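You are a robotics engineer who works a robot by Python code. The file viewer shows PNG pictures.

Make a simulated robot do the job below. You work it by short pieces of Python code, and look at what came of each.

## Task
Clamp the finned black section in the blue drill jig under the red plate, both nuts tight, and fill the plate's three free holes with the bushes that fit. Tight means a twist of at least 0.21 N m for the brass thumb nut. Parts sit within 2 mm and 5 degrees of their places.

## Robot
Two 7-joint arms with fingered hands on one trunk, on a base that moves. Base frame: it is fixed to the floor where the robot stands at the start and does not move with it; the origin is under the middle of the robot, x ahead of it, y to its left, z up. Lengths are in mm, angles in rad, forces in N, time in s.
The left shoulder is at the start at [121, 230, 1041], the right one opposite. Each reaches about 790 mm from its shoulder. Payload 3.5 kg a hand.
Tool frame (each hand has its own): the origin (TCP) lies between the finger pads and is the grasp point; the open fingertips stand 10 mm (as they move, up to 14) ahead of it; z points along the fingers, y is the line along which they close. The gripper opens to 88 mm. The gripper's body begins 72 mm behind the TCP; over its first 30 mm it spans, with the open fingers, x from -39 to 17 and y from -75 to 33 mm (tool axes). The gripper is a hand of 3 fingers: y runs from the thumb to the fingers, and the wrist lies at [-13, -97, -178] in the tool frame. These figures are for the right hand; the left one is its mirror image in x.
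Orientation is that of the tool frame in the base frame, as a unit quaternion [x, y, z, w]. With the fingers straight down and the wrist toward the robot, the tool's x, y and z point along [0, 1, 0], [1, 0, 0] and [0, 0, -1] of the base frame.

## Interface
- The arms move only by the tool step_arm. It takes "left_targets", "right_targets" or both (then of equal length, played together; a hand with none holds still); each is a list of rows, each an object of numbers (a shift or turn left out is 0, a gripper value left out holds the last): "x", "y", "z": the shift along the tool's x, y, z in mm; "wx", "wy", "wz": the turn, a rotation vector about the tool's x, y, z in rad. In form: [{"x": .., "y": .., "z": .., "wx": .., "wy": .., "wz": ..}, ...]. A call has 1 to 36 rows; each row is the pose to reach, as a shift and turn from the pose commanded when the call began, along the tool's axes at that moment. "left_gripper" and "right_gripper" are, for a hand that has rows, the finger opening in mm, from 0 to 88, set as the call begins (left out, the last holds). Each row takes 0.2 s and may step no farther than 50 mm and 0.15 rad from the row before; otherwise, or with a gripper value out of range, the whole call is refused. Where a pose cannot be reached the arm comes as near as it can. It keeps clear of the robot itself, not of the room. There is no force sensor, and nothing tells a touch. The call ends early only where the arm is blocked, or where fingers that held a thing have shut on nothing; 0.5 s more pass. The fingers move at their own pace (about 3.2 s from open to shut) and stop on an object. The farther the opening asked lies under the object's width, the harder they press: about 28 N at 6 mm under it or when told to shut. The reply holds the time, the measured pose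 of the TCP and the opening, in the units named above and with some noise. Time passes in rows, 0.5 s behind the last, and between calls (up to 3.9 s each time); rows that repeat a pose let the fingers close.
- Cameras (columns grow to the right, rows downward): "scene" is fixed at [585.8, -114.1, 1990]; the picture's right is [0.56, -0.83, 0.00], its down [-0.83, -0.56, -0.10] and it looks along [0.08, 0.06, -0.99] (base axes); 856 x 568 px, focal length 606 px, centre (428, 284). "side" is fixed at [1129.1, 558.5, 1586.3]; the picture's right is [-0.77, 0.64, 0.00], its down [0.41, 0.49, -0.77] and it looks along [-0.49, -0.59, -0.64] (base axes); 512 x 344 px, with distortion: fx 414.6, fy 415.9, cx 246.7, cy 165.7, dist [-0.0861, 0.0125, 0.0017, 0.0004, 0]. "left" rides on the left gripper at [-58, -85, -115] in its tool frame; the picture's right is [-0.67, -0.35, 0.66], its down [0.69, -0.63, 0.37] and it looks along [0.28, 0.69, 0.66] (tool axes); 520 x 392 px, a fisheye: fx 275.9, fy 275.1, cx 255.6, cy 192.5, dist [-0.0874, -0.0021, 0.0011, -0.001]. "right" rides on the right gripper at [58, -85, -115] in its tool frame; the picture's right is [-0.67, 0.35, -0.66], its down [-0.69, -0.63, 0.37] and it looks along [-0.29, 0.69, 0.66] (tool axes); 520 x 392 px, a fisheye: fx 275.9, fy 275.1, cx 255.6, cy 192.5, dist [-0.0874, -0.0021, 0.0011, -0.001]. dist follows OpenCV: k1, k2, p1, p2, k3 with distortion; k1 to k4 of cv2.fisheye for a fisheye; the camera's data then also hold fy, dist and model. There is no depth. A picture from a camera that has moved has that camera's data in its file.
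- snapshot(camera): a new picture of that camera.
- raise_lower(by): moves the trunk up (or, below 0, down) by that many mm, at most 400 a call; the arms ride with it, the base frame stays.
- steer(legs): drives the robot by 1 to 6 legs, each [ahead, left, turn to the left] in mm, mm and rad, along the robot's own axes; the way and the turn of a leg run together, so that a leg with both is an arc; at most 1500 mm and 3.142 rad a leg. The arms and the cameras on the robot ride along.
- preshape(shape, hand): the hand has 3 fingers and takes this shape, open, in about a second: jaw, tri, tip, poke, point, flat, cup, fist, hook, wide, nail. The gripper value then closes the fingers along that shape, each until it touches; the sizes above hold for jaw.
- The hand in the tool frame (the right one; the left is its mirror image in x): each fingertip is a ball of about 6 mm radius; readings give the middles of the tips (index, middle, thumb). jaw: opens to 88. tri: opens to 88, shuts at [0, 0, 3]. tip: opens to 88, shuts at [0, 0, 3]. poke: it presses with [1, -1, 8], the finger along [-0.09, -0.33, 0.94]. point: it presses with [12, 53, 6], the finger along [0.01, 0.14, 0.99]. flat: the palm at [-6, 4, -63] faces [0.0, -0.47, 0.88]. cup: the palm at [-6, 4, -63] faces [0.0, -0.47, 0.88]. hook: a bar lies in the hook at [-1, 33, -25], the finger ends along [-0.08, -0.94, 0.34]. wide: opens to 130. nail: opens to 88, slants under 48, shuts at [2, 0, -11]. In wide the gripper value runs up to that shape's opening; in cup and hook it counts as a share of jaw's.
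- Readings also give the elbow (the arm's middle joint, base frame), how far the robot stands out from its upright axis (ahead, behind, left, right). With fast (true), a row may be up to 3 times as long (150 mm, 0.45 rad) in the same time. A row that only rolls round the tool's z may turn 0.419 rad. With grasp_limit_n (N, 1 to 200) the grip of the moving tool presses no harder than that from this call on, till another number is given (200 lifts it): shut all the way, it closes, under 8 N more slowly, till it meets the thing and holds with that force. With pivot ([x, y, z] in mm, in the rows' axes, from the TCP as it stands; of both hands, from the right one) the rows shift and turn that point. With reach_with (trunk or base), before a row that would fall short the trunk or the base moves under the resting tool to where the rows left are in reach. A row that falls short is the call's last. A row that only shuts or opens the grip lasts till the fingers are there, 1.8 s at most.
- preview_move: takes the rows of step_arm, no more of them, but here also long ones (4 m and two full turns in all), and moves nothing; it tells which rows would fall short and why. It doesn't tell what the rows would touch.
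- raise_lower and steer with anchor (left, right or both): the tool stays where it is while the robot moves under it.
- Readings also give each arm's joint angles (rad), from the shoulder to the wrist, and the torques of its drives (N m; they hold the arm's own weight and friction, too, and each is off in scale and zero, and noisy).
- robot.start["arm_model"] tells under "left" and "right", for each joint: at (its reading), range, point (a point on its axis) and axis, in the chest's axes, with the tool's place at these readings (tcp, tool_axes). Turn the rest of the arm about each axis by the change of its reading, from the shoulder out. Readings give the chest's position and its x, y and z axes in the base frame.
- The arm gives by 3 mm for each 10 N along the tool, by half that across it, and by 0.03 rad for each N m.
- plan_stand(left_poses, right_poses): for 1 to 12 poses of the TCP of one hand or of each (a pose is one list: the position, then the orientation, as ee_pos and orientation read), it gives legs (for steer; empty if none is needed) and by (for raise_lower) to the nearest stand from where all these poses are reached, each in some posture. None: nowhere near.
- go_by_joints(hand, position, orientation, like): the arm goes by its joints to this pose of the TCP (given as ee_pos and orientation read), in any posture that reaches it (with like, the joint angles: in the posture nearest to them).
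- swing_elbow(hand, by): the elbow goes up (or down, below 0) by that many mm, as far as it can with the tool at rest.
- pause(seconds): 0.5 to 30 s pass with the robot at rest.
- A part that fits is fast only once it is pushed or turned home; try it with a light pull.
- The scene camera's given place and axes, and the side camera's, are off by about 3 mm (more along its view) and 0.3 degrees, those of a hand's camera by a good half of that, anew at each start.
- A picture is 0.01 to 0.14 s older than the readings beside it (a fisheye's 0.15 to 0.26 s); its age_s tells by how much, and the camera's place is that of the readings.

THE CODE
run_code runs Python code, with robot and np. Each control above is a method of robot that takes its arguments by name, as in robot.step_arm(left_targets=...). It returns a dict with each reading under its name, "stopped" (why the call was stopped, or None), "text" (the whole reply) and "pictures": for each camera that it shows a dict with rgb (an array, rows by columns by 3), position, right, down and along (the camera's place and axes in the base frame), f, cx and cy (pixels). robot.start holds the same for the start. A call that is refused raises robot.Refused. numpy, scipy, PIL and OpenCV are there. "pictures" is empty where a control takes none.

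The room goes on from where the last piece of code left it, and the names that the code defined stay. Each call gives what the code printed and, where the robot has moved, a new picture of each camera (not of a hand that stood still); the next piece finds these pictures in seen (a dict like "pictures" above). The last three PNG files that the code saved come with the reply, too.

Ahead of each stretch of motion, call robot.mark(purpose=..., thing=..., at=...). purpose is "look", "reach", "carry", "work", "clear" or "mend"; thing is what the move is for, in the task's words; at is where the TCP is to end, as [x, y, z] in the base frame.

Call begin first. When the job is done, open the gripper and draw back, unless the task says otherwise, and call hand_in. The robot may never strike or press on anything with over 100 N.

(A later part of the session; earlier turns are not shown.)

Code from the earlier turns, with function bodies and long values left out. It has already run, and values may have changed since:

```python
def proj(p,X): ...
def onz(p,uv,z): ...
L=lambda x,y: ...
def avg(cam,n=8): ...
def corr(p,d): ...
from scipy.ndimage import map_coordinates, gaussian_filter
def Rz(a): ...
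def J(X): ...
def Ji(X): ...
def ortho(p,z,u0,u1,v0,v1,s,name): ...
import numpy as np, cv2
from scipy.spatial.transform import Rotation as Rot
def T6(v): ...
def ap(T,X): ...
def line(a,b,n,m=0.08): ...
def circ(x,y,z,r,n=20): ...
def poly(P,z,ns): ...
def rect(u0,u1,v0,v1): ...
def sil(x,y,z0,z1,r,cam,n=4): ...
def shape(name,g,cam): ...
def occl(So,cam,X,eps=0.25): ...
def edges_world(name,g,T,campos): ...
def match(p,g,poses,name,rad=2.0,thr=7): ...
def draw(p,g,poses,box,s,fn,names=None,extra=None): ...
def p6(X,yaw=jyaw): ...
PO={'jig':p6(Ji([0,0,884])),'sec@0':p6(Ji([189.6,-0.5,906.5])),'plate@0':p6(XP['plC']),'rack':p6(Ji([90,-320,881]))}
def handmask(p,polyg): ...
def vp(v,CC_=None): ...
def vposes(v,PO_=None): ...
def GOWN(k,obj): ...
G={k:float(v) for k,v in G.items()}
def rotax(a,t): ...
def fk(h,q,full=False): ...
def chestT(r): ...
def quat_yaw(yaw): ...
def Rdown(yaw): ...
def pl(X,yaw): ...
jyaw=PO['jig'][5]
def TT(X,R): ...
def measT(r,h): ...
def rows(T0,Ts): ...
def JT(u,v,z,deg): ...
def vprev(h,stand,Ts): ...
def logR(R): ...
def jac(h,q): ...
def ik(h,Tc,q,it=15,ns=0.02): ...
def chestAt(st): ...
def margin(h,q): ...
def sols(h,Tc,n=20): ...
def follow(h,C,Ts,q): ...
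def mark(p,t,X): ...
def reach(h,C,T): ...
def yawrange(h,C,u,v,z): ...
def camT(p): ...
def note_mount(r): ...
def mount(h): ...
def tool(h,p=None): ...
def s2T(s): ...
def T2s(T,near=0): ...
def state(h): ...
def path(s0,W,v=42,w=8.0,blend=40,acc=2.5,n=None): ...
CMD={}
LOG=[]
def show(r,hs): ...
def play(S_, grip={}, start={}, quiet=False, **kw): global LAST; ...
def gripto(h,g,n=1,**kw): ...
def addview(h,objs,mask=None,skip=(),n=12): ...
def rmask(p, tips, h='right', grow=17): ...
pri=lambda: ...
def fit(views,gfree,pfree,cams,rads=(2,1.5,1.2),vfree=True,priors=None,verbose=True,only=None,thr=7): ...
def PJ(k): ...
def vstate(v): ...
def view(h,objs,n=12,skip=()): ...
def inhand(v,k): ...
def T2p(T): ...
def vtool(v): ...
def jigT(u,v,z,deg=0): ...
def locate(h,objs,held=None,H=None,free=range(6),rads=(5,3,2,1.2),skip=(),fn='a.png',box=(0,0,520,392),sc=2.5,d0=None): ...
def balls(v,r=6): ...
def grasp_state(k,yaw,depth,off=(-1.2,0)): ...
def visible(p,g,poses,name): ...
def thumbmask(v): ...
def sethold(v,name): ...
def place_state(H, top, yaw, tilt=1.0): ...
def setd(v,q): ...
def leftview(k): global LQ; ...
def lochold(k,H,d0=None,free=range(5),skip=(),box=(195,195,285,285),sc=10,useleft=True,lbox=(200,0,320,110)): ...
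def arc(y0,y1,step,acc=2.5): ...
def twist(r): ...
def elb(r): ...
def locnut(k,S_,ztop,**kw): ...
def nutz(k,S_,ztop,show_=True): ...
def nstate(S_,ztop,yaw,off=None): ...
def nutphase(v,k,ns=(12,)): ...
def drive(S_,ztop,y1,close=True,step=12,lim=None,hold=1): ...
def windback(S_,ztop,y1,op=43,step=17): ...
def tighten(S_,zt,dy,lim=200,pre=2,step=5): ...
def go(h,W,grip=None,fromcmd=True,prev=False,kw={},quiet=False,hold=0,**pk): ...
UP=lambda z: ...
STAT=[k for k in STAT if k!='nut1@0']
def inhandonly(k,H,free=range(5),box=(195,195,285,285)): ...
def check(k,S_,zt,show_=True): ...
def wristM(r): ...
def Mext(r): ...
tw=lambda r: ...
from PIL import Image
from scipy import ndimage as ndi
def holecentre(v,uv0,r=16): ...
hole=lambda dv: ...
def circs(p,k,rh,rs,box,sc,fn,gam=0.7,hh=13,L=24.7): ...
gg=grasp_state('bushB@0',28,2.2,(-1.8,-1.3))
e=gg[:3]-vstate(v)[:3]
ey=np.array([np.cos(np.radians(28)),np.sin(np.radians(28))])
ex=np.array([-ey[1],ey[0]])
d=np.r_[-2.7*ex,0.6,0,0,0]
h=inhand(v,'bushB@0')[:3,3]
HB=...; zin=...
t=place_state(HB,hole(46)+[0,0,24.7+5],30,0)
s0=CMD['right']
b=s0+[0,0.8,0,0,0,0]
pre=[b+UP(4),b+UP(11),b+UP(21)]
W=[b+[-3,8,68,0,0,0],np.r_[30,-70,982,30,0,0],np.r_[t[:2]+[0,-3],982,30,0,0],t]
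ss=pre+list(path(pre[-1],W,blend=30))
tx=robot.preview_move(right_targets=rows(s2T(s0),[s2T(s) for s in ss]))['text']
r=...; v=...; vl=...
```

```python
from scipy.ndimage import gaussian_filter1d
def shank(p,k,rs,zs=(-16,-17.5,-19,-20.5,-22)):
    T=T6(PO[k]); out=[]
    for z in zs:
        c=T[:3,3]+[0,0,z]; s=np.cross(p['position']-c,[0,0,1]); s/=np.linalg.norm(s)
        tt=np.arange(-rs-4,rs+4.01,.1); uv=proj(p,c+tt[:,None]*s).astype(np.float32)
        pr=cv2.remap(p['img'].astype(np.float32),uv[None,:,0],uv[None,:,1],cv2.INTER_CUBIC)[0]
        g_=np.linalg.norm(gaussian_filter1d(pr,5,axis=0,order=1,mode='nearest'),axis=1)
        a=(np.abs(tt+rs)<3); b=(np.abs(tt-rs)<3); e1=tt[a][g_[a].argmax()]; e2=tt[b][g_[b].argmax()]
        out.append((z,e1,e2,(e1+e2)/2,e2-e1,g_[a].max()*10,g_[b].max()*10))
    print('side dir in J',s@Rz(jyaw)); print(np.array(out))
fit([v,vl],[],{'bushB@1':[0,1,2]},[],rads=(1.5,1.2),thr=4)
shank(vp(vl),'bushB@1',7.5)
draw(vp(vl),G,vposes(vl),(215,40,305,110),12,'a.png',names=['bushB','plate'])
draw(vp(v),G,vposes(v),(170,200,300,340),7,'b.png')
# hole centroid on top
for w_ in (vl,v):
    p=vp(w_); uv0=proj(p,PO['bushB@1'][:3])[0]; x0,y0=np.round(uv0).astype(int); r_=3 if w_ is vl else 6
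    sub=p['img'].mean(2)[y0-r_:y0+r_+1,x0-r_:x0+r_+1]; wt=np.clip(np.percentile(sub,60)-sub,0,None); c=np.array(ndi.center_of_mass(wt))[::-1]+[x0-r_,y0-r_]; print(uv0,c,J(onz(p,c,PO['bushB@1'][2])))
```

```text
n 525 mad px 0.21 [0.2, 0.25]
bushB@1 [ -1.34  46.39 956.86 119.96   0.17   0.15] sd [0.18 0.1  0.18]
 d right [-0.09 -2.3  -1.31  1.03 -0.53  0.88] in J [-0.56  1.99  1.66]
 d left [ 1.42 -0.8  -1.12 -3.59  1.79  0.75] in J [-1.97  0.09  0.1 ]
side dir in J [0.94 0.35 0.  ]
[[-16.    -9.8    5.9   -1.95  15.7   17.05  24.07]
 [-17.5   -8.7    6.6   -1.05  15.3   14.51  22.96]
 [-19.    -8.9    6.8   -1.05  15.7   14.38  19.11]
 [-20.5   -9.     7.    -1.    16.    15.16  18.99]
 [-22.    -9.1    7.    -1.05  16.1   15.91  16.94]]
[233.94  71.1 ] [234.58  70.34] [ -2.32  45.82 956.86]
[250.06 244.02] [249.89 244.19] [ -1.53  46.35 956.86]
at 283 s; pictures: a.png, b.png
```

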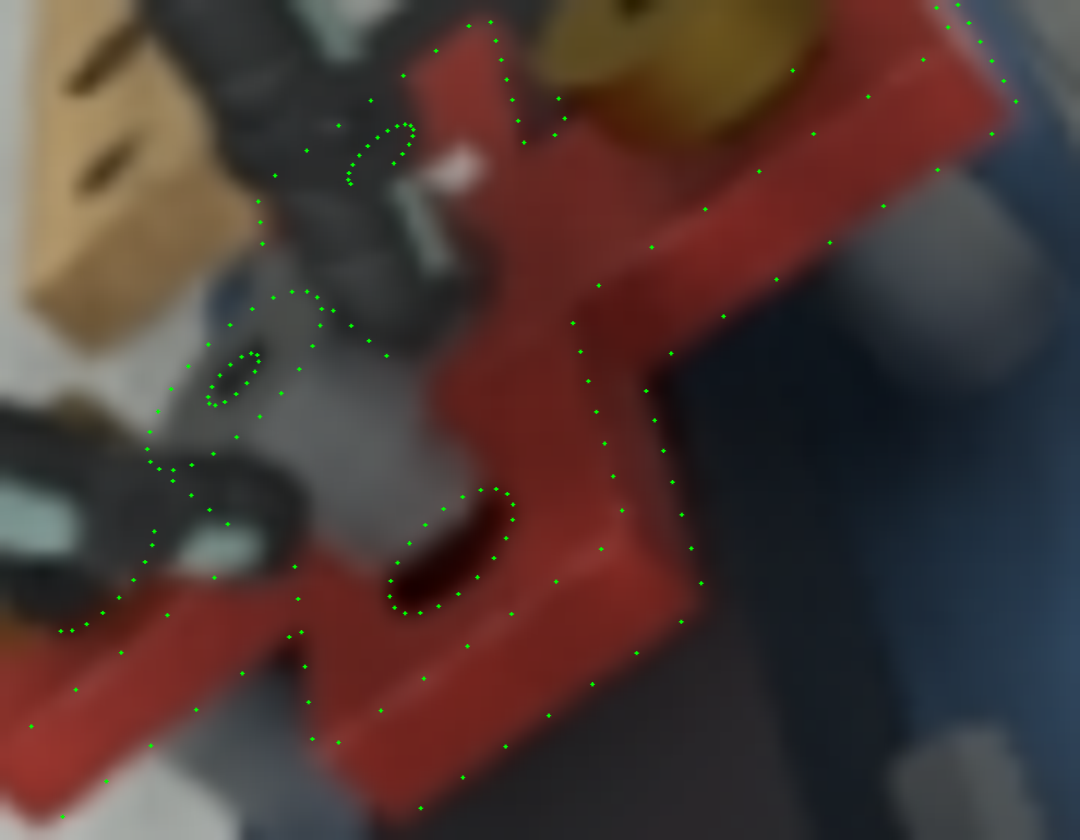

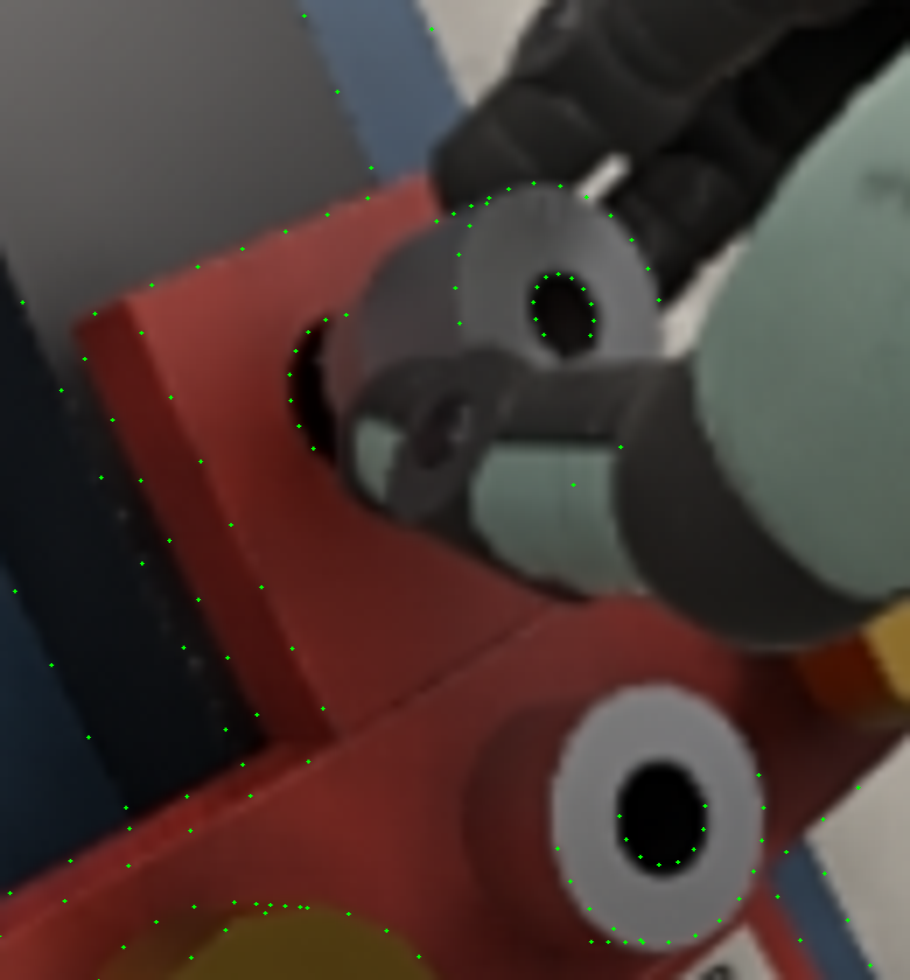

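```python
HB=TT([-2.7,-0.2,-3.1],np.diag([1,-1,-1.]))
s0=CMD['right']; d=np.r_[0.4,-0.2,0,0,0,0]; z=957.8
ss=[s0+d+UP(zz-z) for zz in (955.5,953,950.5,948.5,947,947)]
r=play({'right':ss},{},{'right':s0}); print(Mext(r))
v=lochold('bushB@1',HB,free=[0,1,2]); print(PJ('bushB@1'),hole(46))
```

```text
t 284.5 stopped None ["right joints allow a turn about the tool's z of: [0.873, -1.047]"]
right at [ -2.6   48.84 944.44  30.02   0.37   0.21] cmd [ -2.4   47.43 942.87  30.     0.     0.  ] open 13.5 [[4.8, 11.2, 2.6], [-9.4, 13.0, 2.4], [0.6, -13.5, 1.5]] 
  q [0.799, 0.848, -1.225, 2.169, 0.84, -1.618, 1.843] tau [7.31, 3.86, 3.56, 1.38, -0.07, -0.05, -0.02]
[ 0.31 -0.13  0.01]
n 483 mad px 0.221 [0.22, 0.22]
bushB@1 [  3.24  45.77 945.13 119.93   0.21   0.14] sd [0.27 0.11 0.26]
 d right [ 0.79  0.02 -0.21  1.65 -1.96  0.62] in J [ 0.35 -0.36  0.64]
 d left [ 1.03 -1.3  -1.61 -2.89  1.14  1.08] in J [-2.14 -0.09  0.87]
vstate [ -2.13  48.11 945.21  29.94   0.26   0.14] cmd [ -2.4   47.43 942.87  30.     0.     0.  ] inhand [-4.71  3.49  0.06] [0.04 0.02]
[  3.24  45.77 945.13 119.93   0.21   0.14] [ -1.74  45.44 927.39]
at 285 s; pictures: scene, right, side, a.png, b.png
```

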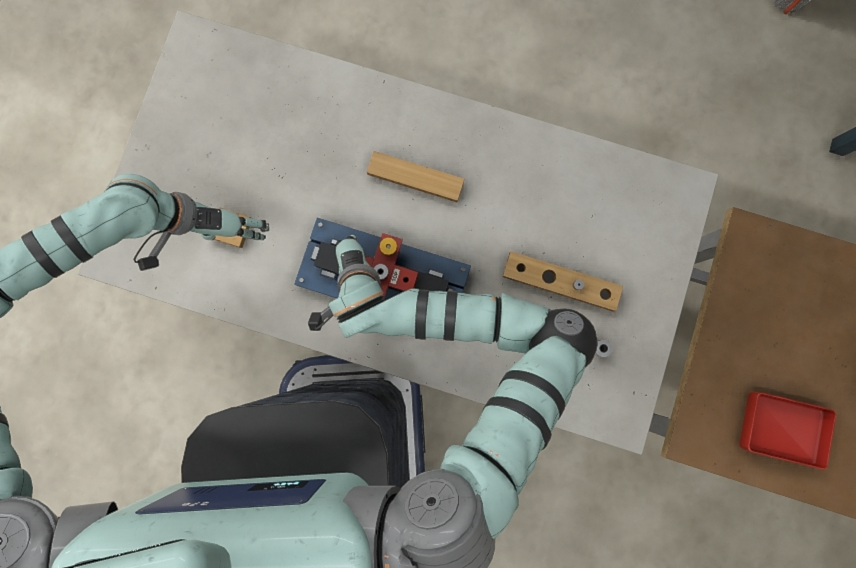

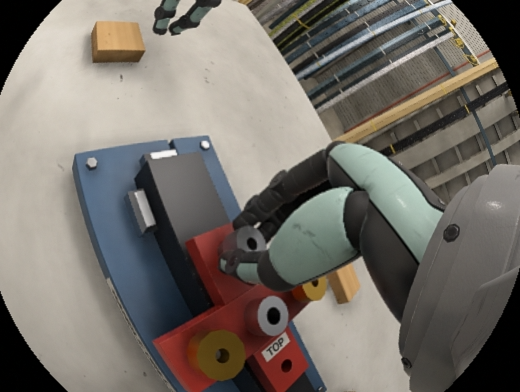

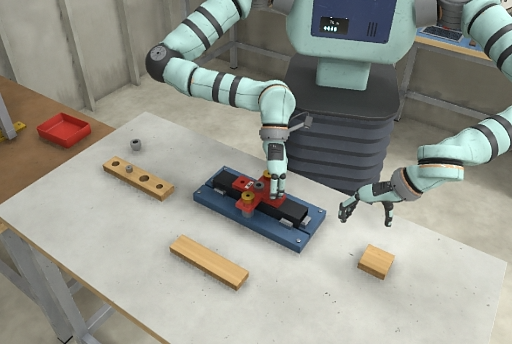

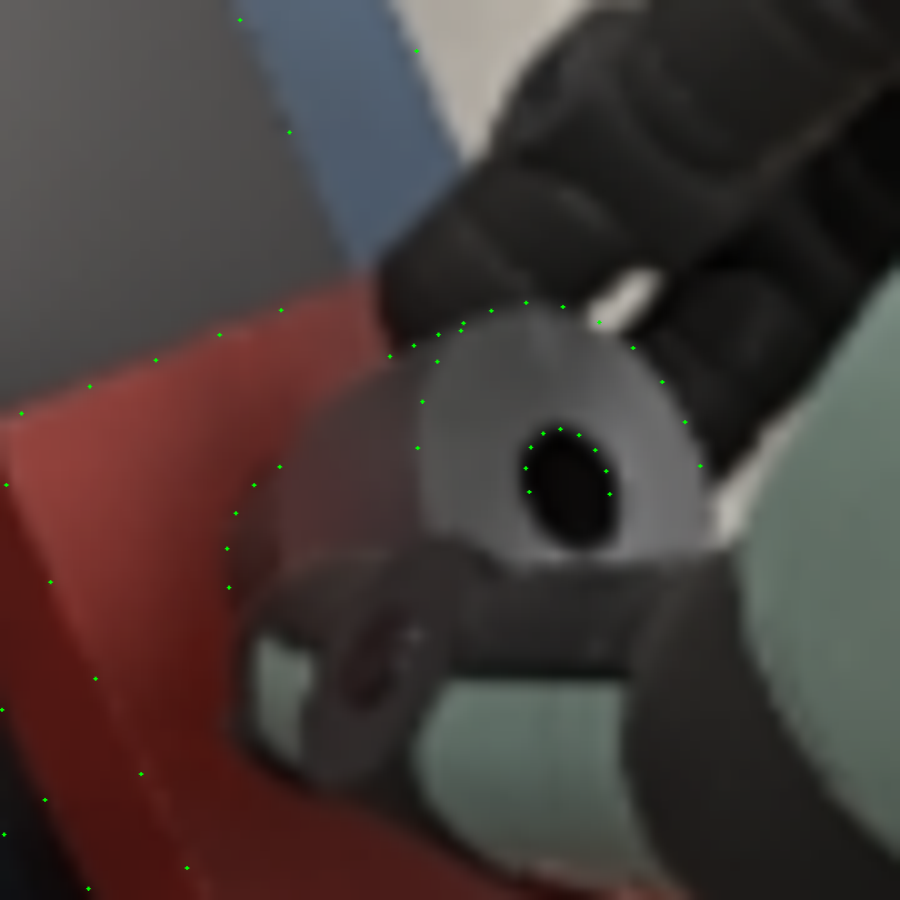

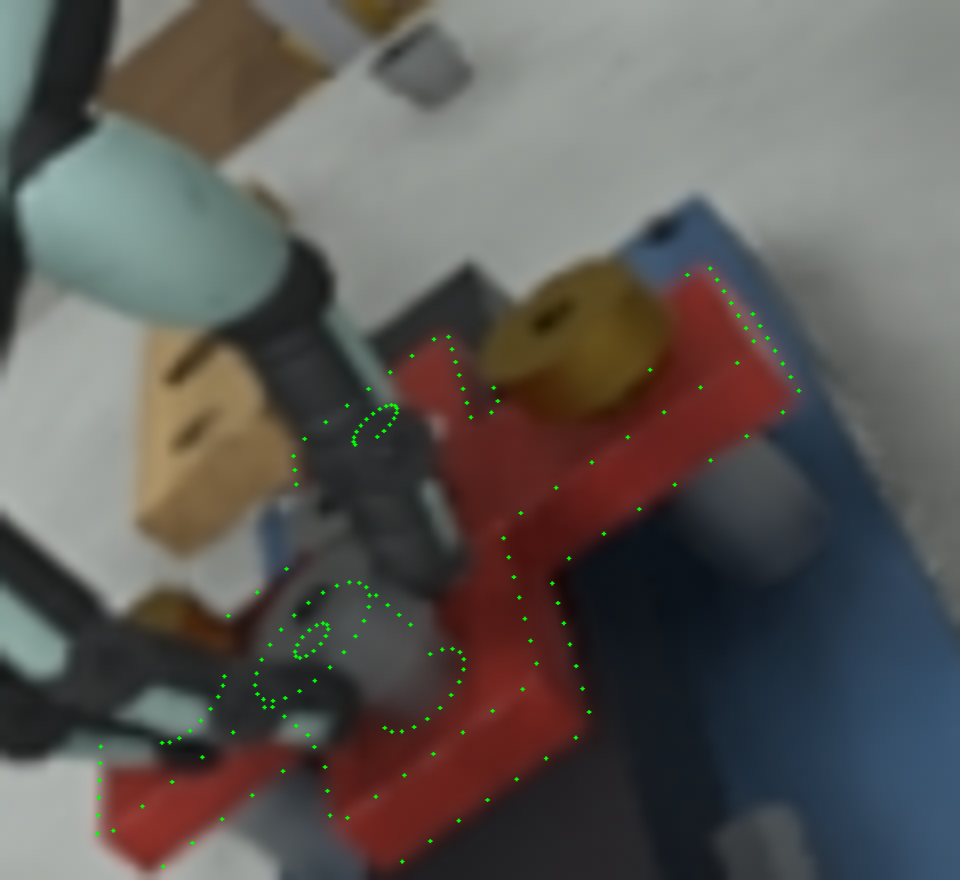

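```python
def bore(p,X,r_,search=2):
    uv=proj(p,X)[0]; im=p['img'].mean(2)
    if p['cam']=='right': return holecentre({'p':p},uv)
    g_=gaussian_filter(im,1)-gaussian_filter(im,2.5); x0,y0=np.round(uv).astype(int)
    sub=g_[y0-search:y0+search+1,x0-search:x0+search+1]; j=np.unravel_index(sub.argmin(),sub.shape); y0+=j[0]-search; x0+=j[1]-search
    sub=im[y0-r_:y0+r_+1,x0-r_:x0+r_+1]; wt=np.clip(np.percentile(sub,50)-sub,0,None)
    return np.array(ndi.center_of_mass(wt))[::-1]+[x0-r_,y0-r_]
def heldtri(k,H,rh,rs,lbox,r_=3):
    v=view('right',STAT+[k]); sethold(v,k.split('@')[0]); PO[k]=T2p(vtool(v)@H)
    fit([v],[],{},[],rads=(5,3,2,1.5,1.2),only=STAT,verbose=False)
    PO[k]=T2p(vtool(v)@H); fit([v],[],{k:[0,1]},[],rads=(3,2,1.5,1.2),vfree=False,only=[k],thr=4,verbose=False)
    print('with the known height in the hand',PJ(k)[:3])
    vl=leftview(k); pl=vp(vl); X=PO[k][:3].copy(); c=bore(pl,X,r_); ray=vp(v)['position']-X; ray/=ray[2]
    ts=np.arange(-5,5,.05); e=np.linalg.norm(proj(pl,X+ts[:,None]*ray)-c,axis=1); PO[k][:3]=X+ts[e.argmin()]*ray
    print('triangulated',PJ(k)[:3],'miss px %.2f'%e.min(),'inhand',inhand(v,k)[:3,3],'vstate',vstate(v),'-cmd',(vstate(v)-CMD['right'])[:3])
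    circs(vp(v),k,rh,rs,(198,210,273,280),10,'a.png',L=23.5); circs(pl,k,rh,rs,lbox,15,'b.png',L=23.5)
    return v,vl
v,vl=heldtri('bushB@1',HB,10.9,7.5,(220,55,270,102)); print(hole(46)); shank(vp(vl),'bushB@1',7.5)
```

```text
with the known height in the hand [ -0.    45.67 948.27]
triangulated [ -1.17  45.77 949.52] miss px 0.41 inhand [-2.51 -0.33 -4.35] vstate [ -2.15  48.13 945.18  29.94   0.24   0.12] -cmd [0.26 0.69 2.31]
[ -1.74  45.44 927.39]
side dir in J [0.94 0.35 0.  ]
[[-16.    -9.3    5.7   -1.8   15.    21.83  21.78]
 [-17.5   -9.1    5.5   -1.8   14.6   18.62  18.37]
 [-19.    -8.8    5.2   -1.8   14.    16.42  12.97]
 [-20.5   -8.8    4.6   -2.1   13.4   13.54  10.95]
 [-22.    -8.9    4.6   -2.15  13.5    9.41   9.92]]
at 285 s; pictures: a.png, b.png
```

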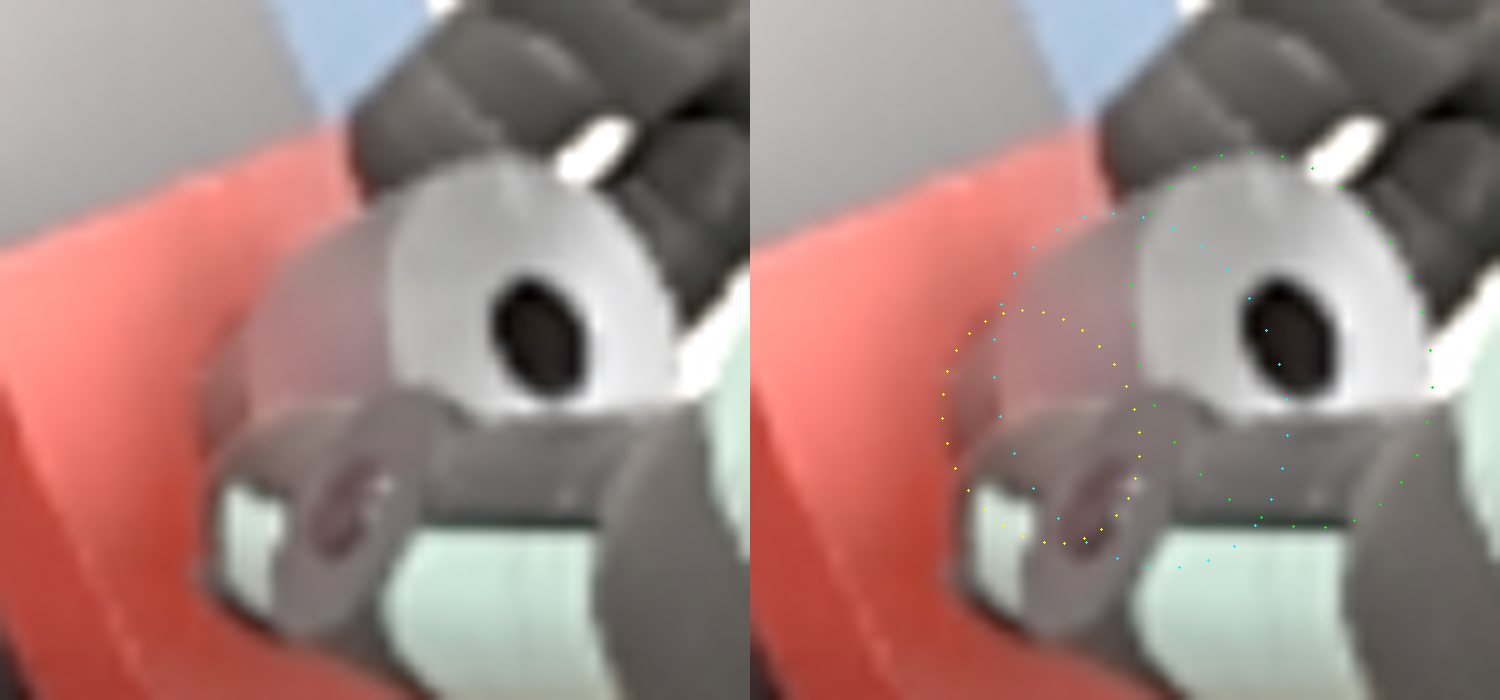

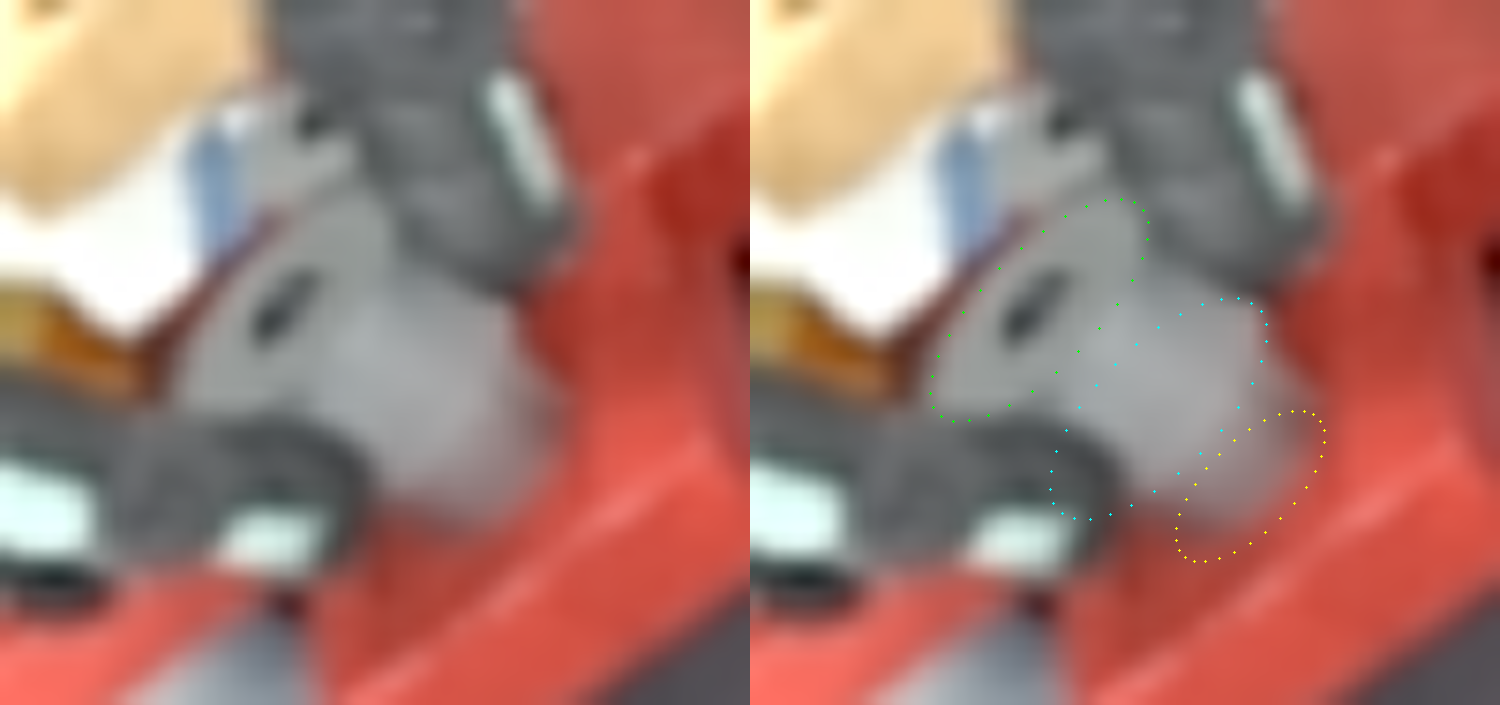

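```python
def rect(p,c,hw=22,z0=-8,z1=28,sc=20,rr_=7.75,gam=0.7):
    s=np.cross(p['position']-c,[0,0,1]); s/=np.linalg.norm(s); f=np.cross([0,0,1],s)
    tt=np.arange(-hw,hw,1/sc); zz=np.arange(z1,z0,-1/sc)
    X=c+tt[None,:,None]*s+zz[:,None,None]*np.array([0,0,1]); uv=proj(p,X.reshape(-1,3)).reshape(len(zz),len(tt),2).astype(np.float32)
    im=cv2.remap(p['img'].astype(np.float32),uv[...,0],uv[...,1],cv2.INTER_LANCZOS4)
    im=(np.clip((im-im.min())/(np.percentile(im,98)-im.min()),0,1)**gam*255).astype(np.uint8); raw=im.copy()
    for a in np.radians(np.arange(0,360,10)):
        Y=c+rr_*(np.cos(a)*s+np.sin(a)*f); d=Y-p['position']; Y=p['position']+d*((c-p['position'])@f)/(d@f)
        cv2.circle(im,(int(((Y-c)@s+hw)*sc),int((z1-(Y-c)[2])*sc)),2,(0,255,0),-1)
    for x in (-rr_,0,rr_):
        for z in range(0,z1,2): cv2.circle(im,(int((x+hw)*sc),int((z1-z)*sc)),2,(255,255,0),-1)
    print('right of picture in J',s@Rz(jyaw))
    return np.hstack([raw,im])
Image.fromarray(rect(vp(vl),Ji(hole(46)),hw=24,z0=-20,sc=16)).save('a.png'); Image.fromarray(rect(vp(v),Ji(hole(46)),z0=-14,z1=36,sc=16)).save('b.png')
print(LOG[-2]['right_joint torques'],LOG[-1]['right_joint torques'])
```

```text
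right of picture in J [0.94 0.35 0.  ]
right of picture in J [0.09 1.   0.  ]
[8.82, 4.33, 5.2, 2.35, -0.43, 0.09, 0.0] [7.31, 3.86, 3.56, 1.38, -0.07, -0.05, -0.02]
at 285 s; pictures: a.png, b.png
```

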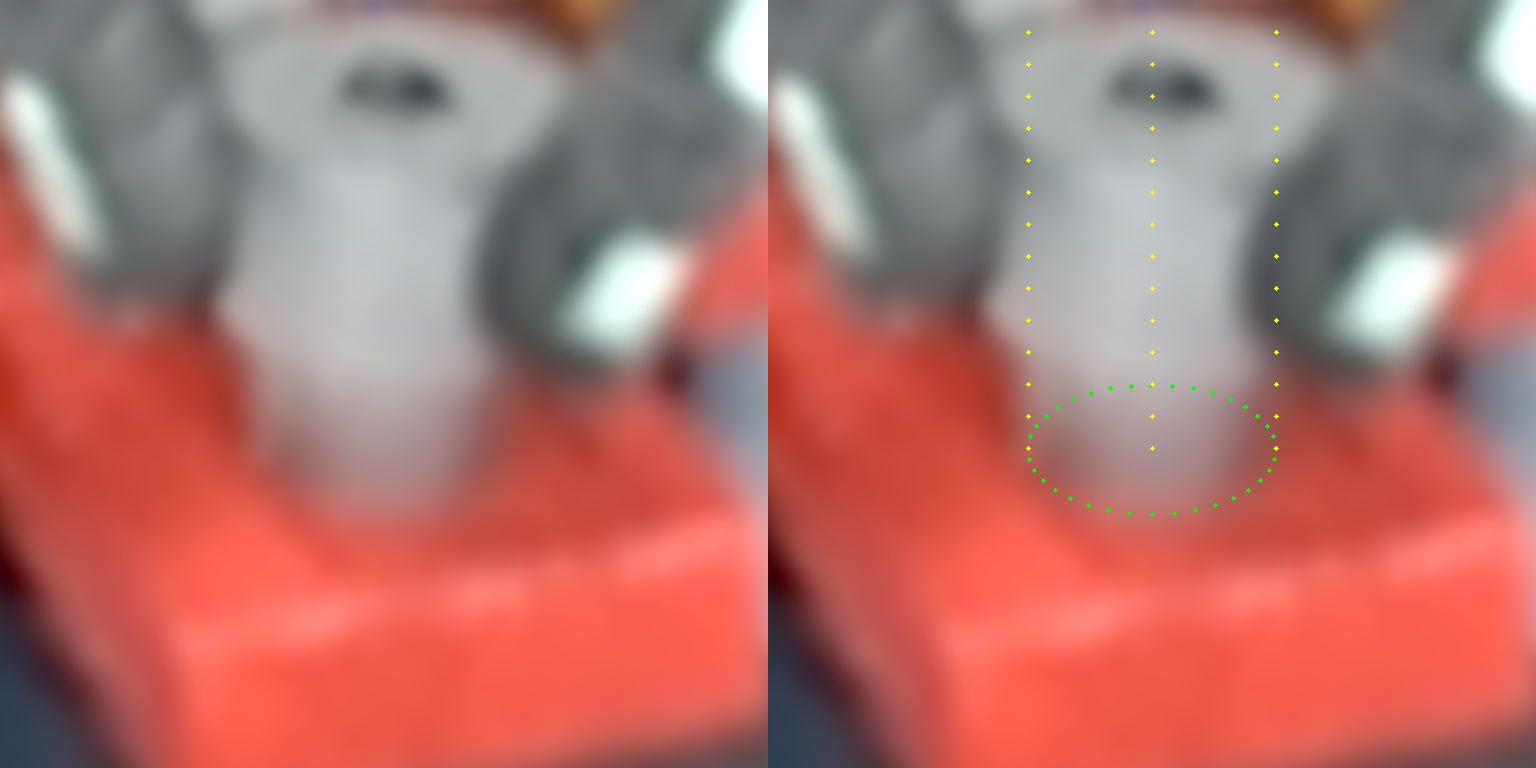

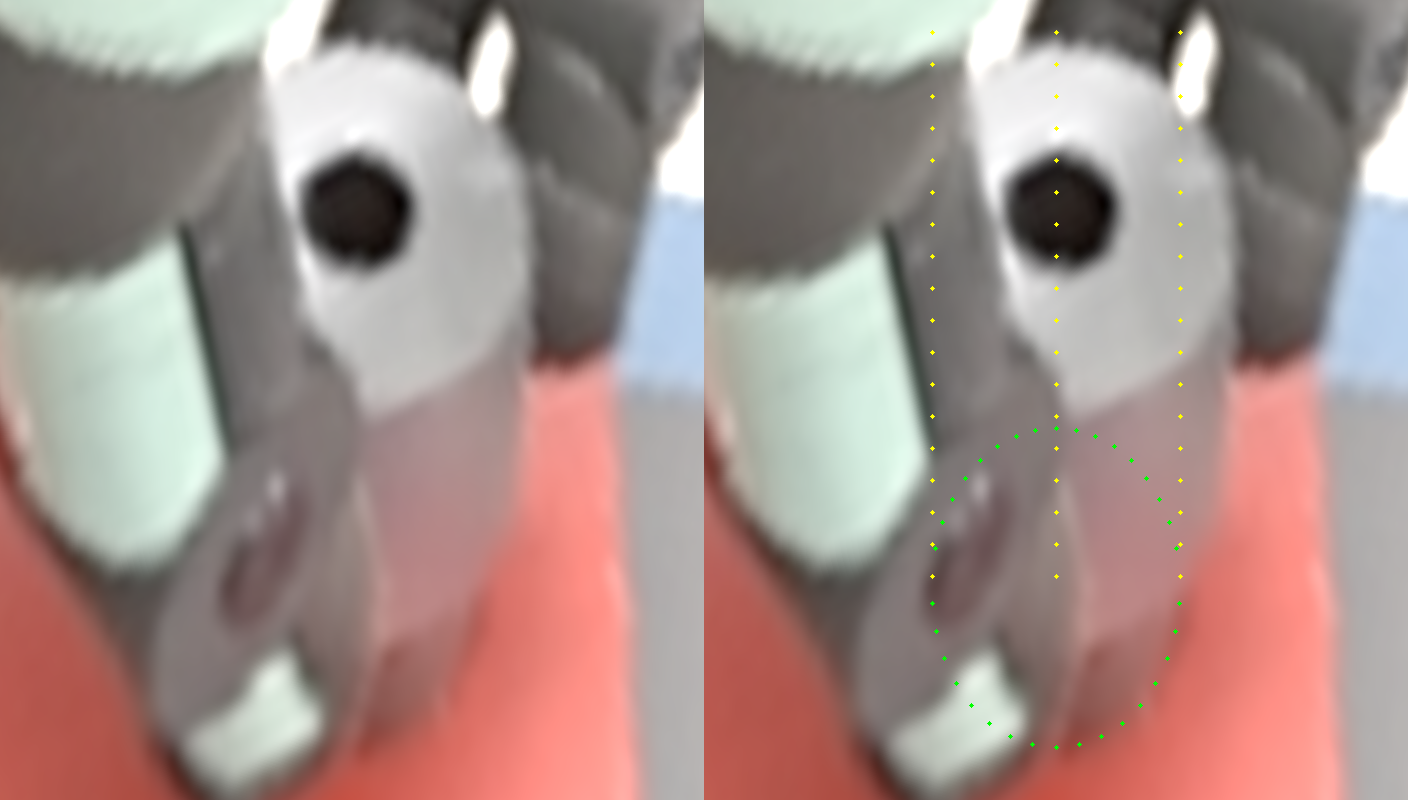

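```python
s0=CMD['right']; piv=Ji([-1.6,45.5,936.5]); ev=Ji([0,1,0])-Ji([0,0,0])
def tilted(th,dz):
    R=Rot.from_rotvec(ev*np.radians(th)).as_matrix()
    return T2s(TT(piv+[0,0,dz],R)@TT(-piv,np.eye(3))@s2T(s0),30)+[0,-0.2,0,0,0,0]
ss=[tilted(-1.5,0.4),tilted(-2.8,0),tilted(-2.8,-1.5),tilted(-2.5,-3),tilted(-2.5,-3.3)]
print(np.round(ss,2))
mark('work','bush for the left hole',Ji(ss[-1][:3]+[0,0,-3]))
r=play({'right':ss},{},{'right':s0}); print(Mext(r))
HB=TT([-2.6,-0.3,-4.0],np.diag([1,-1,-1.]))
v,vl=heldtri('bushB@1',HB,10.9,7.5,(220,55,270,102)); print(hole(46))
Image.fromarray(rect(vp(vl),Ji(hole(46)),hw=24,z0=-20,sc=16)).save('b.png')
```

```text
[[ -2.57  47.23 943.25  30.     0.    -1.5 ]
 [ -2.71  47.23 942.83  30.     0.    -2.8 ]
 [ -2.71  47.23 941.33  30.     0.    -2.8 ]
 [ -2.68  47.23 939.83  30.     0.    -2.5 ]
 [ -2.68  47.23 939.53  30.     0.    -2.5 ]]
t 285.6 stopped None ["right joints allow a turn about the tool's z of: [0.873, -1.047]"]
right at [ -3.98  48.71 943.61  30.01   0.23  -2.88] cmd [ -2.68  47.23 939.53  30.     0.    -2.5 ] open 13.9 [[6.2, 11.5, 3.1], [-9.4, 13.0, 2.4], [0.6, -13.5, 1.5]] 
  q [0.78, 0.831, -1.239, 2.178, 0.773, -1.651, 1.866] tau [6.25, 5.79, 2.7, 0.58, 0.04, -0.41, -0.1]
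[ 0.54 -0.54  0.22]
Traceback (most recent call last):
  File "code105", line 10, in heldtri
    fit([v],[],{},[],rads=(5,3,2,1.5,1.2),only=STAT,verbose=False)
    ~~~^^^^^^^^^^^^^^^^^^^^^^^^^^^^^^^^^^^^^^^^^^^^^^^^^^^^^^^^^^^
  File "code19", line 10, in fit
    idx,m,n=match(p,G,ps,k.split('@')[0],rad if v['p']['cam'] in('left','right') else min(rad,2),thr)
            ~~~~~^^^^^^^^^^^^^^^^^^^^^^^^^^^^^^^^^^^^^^^^^^^^^^^^^^^^^^^^^^^^^^^^^^^^^^^^^^^^^^^^^^^^
  File "code43", line 6, in visible
    return _vis(p,g,poses,name)
  File "code106", line 2, in rect
    s=np.cross(p['position']-c,[0,0,1]); s/=np.linalg.norm(s); f=np.cross([0,0,1],s)
               ~^^^^^^^^^^^^
IndexError: invalid index to scalar variable.
at 286 s; pictures: scene, side
```

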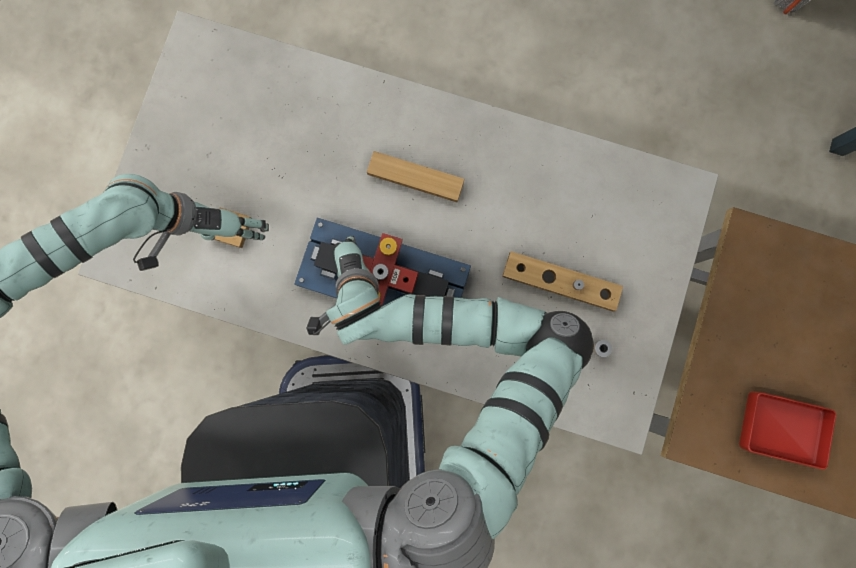

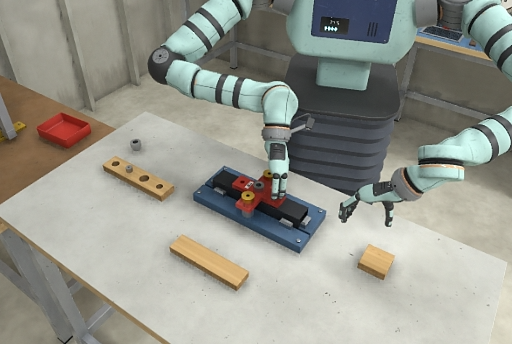

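```python
rectify=rect
def rect(u0,u1,v0,v1): return [(u0,v0),(u1,v0),(u1,v1),(u0,v1)]
v,vl=heldtri('bushB@1',HB,10.9,7.5,(220,55,270,102)); print(hole(46))
Image.fromarray(rectify(vp(vl),Ji(hole(46)),hw=24,z0=-20,sc=16)).save('b.png'); Image.fromarray(rectify(vp(v),Ji(hole(46)),z0=-14,z1=36,sc=16)).save('c.png')
print({k:round(float(x),2) for k,x in G.items()})
```

```text
with the known height in the hand [ -0.55  47.27 947.16]
triangulated [ -2.44  47.41 948.96] miss px 0.54 inhand [-2.07 -0.   -5.8 ] vstate [ -3.19  49.23 943.13  29.97   0.26  -2.75] -cmd [-0.51  2.    3.6 ]
[ -1.74  45.44 927.39]
right of picture in J [0.94 0.35 0.  ]
right of picture in J [0.09 1.   0.  ]
{'jw': 65.56, 'jl': 149.67, 'jh': 24.0, 'sd': 46.02, 'ch': 30.34, 'cF': 13.56, 'cN': 11.03, 'sw': 22.32, 'sl': 119.48, 'sh': 29.44, 'sf': 41.17, 'pa': 67.83, 'pb': 18.84, 'pc': 18.88, 'pd': 62.7, 'ph': 11.47, 'pu': 46.0, 'pv': 45.99, 'hC': 10.19, 'hF': 8.08, 'hN': 6.23, 'hL': 7.78, 'hR': 5.13, 'nr': 14.56, 'nh': 11.24, 'ni': 4.05, 'bh': 12.0, 'brA': 12.88, 'biA': 5.27, 'brB': 10.89, 'biB': 3.16, 'brC': 8.93, 'biC': 1.87, 'brD': 15.37, 'biD': 7.6, 'rw': 23.99, 'rl': 107.81, 'rp': 53.86, 'r1': 12.78, 'r2': 10.36}
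at 286 s; pictures: a.png, b.png, c.png
```

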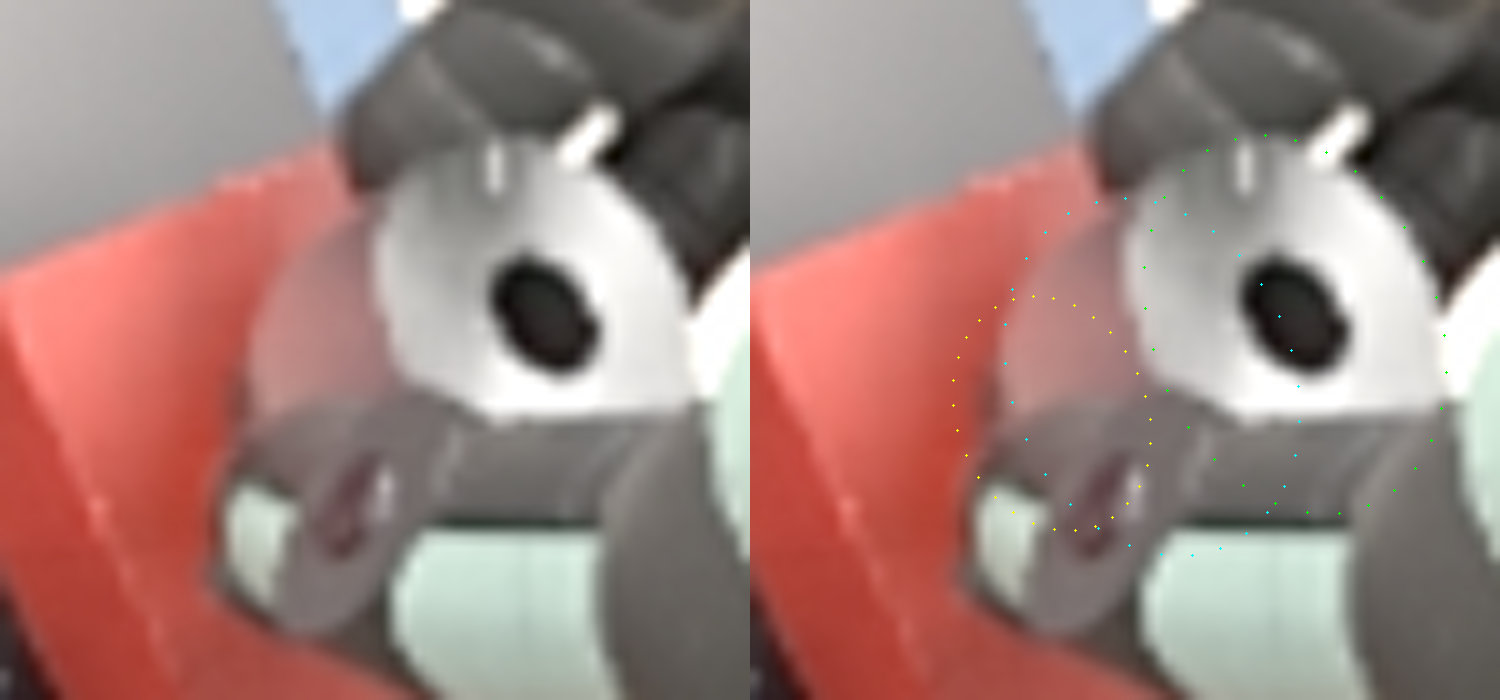

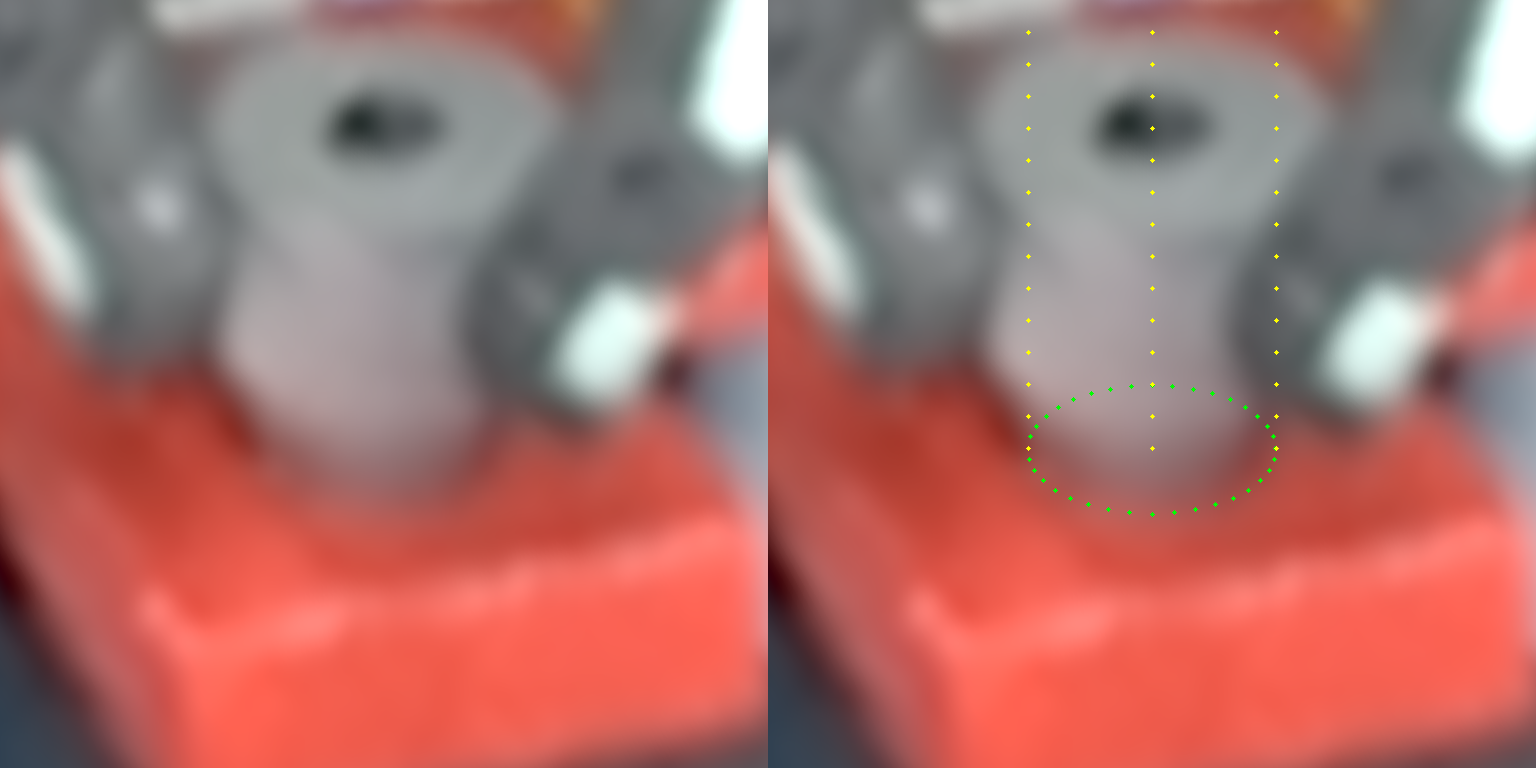

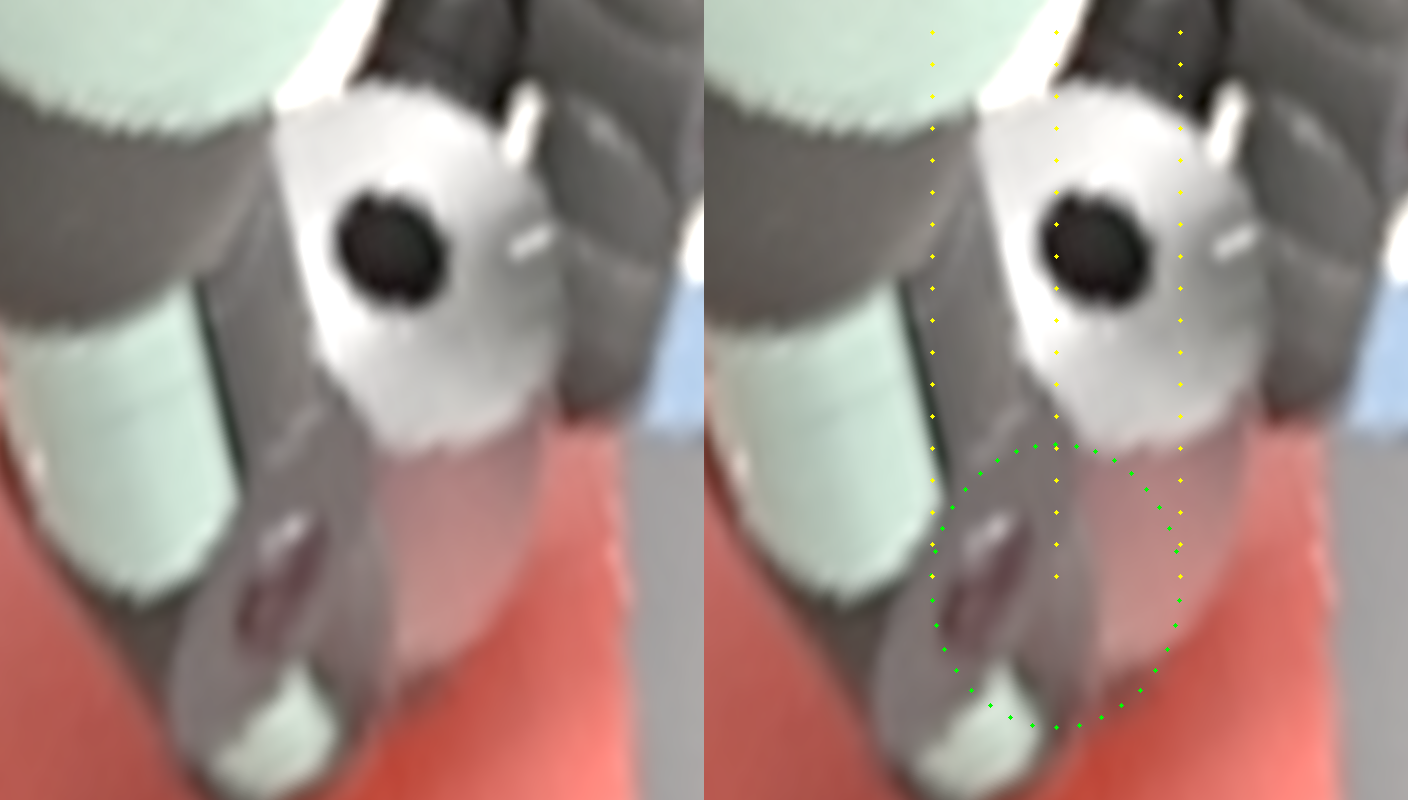

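```python
from scipy.optimize import least_squares
def bpts(x,p,rh,ri,rs,useshank):
    # x: top centre (J) and axis slope (du,dv); returns points and their outward offsets
    c=Ji(x[:3]); ax=Ji([x[3],x[4],1])-Ji([0,0,0]); ax/=np.linalg.norm(ax)
    f=p['position']-c; f=f-ax*(f@ax); f/=np.linalg.norm(f); s=np.cross(ax,f); P=[];Tn=[];tag=[]
    def circ(r_,z,angs,t):
        for a in np.radians(angs):
            P.append(c+ax*z+r_*(np.cos(a)*f+np.sin(a)*s)); Tn.append(-np.sin(a)*f+np.cos(a)*s); tag.append(t)
    def side(r_,zs,t):
        dd=np.linalg.norm(np.cross(p['position']-c,ax)); a=np.arccos(r_/dd)
        for sg in (1,-1):
            for z in zs: P.append(c+ax*z+r_*(np.cos(a)*f+sg*np.sin(a)*s)); Tn.append(ax); tag.append(t)
    circ(rh,0,np.arange(0,360,8),0); circ(ri,0,np.arange(0,360,20),1); side(rh,np.arange(-2,-12.5,-1.5),2); circ(rh,-13,np.arange(-72,73,8),3)
    if useshank: side(rs,np.arange(-17,-22.5,-1.5),4); circ(rs,-23.3,np.arange(-72,73,12),5)
    return np.array(P),np.array(Tn),np.array(tag)
def bfit(ps,x0,rh,ri,rs,useshank=False,rads=(2.5,2,1.5,1.2),boxes=((198,210,273,280),(220,55,270,102))):
    x=np.array(x0,float)
    for rad in rads:
        M=[]
        for p in ps:
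            P,Tn,tag=bpts(x,p,rh,ri,rs,useshank); uv=proj(p,P); t=proj(p,P+.1*Tn)-uv; t/=np.linalg.norm(t,axis=1)[:,None]; n=np.stack([-t[:,1],t[:,0]],1)
            tt=np.arange(-rad-1,rad+1.01,.1); q=(uv[:,None]+tt[None,:,None]*n[:,None]).astype(np.float32)
            pr=cv2.remap(p['img'].astype(np.float32),q[...,0],q[...,1],cv2.INTER_CUBIC); g_=np.linalg.norm(gaussian_filter1d(pr,6,axis=1,order=1,mode='nearest'),axis=2)[:,10:-10]*10
            j=g_.argmax(1); ok=(j>0)&(j<g_.shape[1]-1)&(g_.max(1)>5); m=np.round(uv).astype(int)
            if p['cam']=='right': ok&=~p['tmask'][m[:,1],m[:,0]]; ok&=tag!=4
            else: ok&=np.isin(tag,(0,1,4,5))
            M.append((p,ok,uv+n*tt[10:-10][j][:,None],n,tag))
        def res(y): return np.concatenate([((proj(p,bpts(y,p,rh,ri,rs,useshank)[0])-m)*n).sum(1)[ok]*(1 if p['cam']=='right' else .7) for p,ok,m,n,tag in M])
        o=least_squares(res,x,loss='cauchy',f_scale=.3,x_scale=[1,1,1,.05,.05],diff_step=None); x=o.x
    ims=[]
    for (p,ok,m,n,tag),(x0_,y0_,x1_,y1_) in zip(M,boxes):
        sc=700//(y1_-y0_); im=p['img'][y0_:y1_,x0_:x1_]; im=np.clip((im-im.min())/(np.percentile(im,98)-im.min()),0,1)**.7*255
        im=cv2.resize(im.astype(np.float32),None,fx=sc,fy=sc,interpolation=cv2.INTER_CUBIC).clip(0,255).astype(np.uint8)
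        for u,k_ in zip((proj(p,bpts(x,p,rh,ri,rs,useshank)[0])-[x0_,y0_]+.5)*sc-.5,ok): cv2.circle(im,(int(round(u[0])),int(round(u[1]))),2 if k_ else 1,(0,255,0) if k_ else (255,255,0),-1)
        ims.append(np.pad(im,((0,700-im.shape[0]),(0,0),(0,0))))
    Image.fromarray(np.hstack(ims)).save('a.png')
    print('top',x[:3],'lean deg',np.degrees(x[3:]),'bottom',x[:3]-24.4*np.r_[x[3:],1]/np.linalg.norm(np.r_[x[3:],1]),'n',len(o.fun),'mad %.2f'%np.median(np.abs(o.fun)))
    return x
xb=bfit([vp(v),vp(vl)],[-2.3,47.5,948.8,0.02,0.12],10.95,3.25,7.5); print(hole(46))
```

```text
top [ -2.56  48.01 948.77] lean deg [-3.21  8.51] bottom [ -1.21  44.43 924.67] n 100 mad 0.17
[ -1.74  45.44 927.39]
at 286 s; pictures: a.png
```

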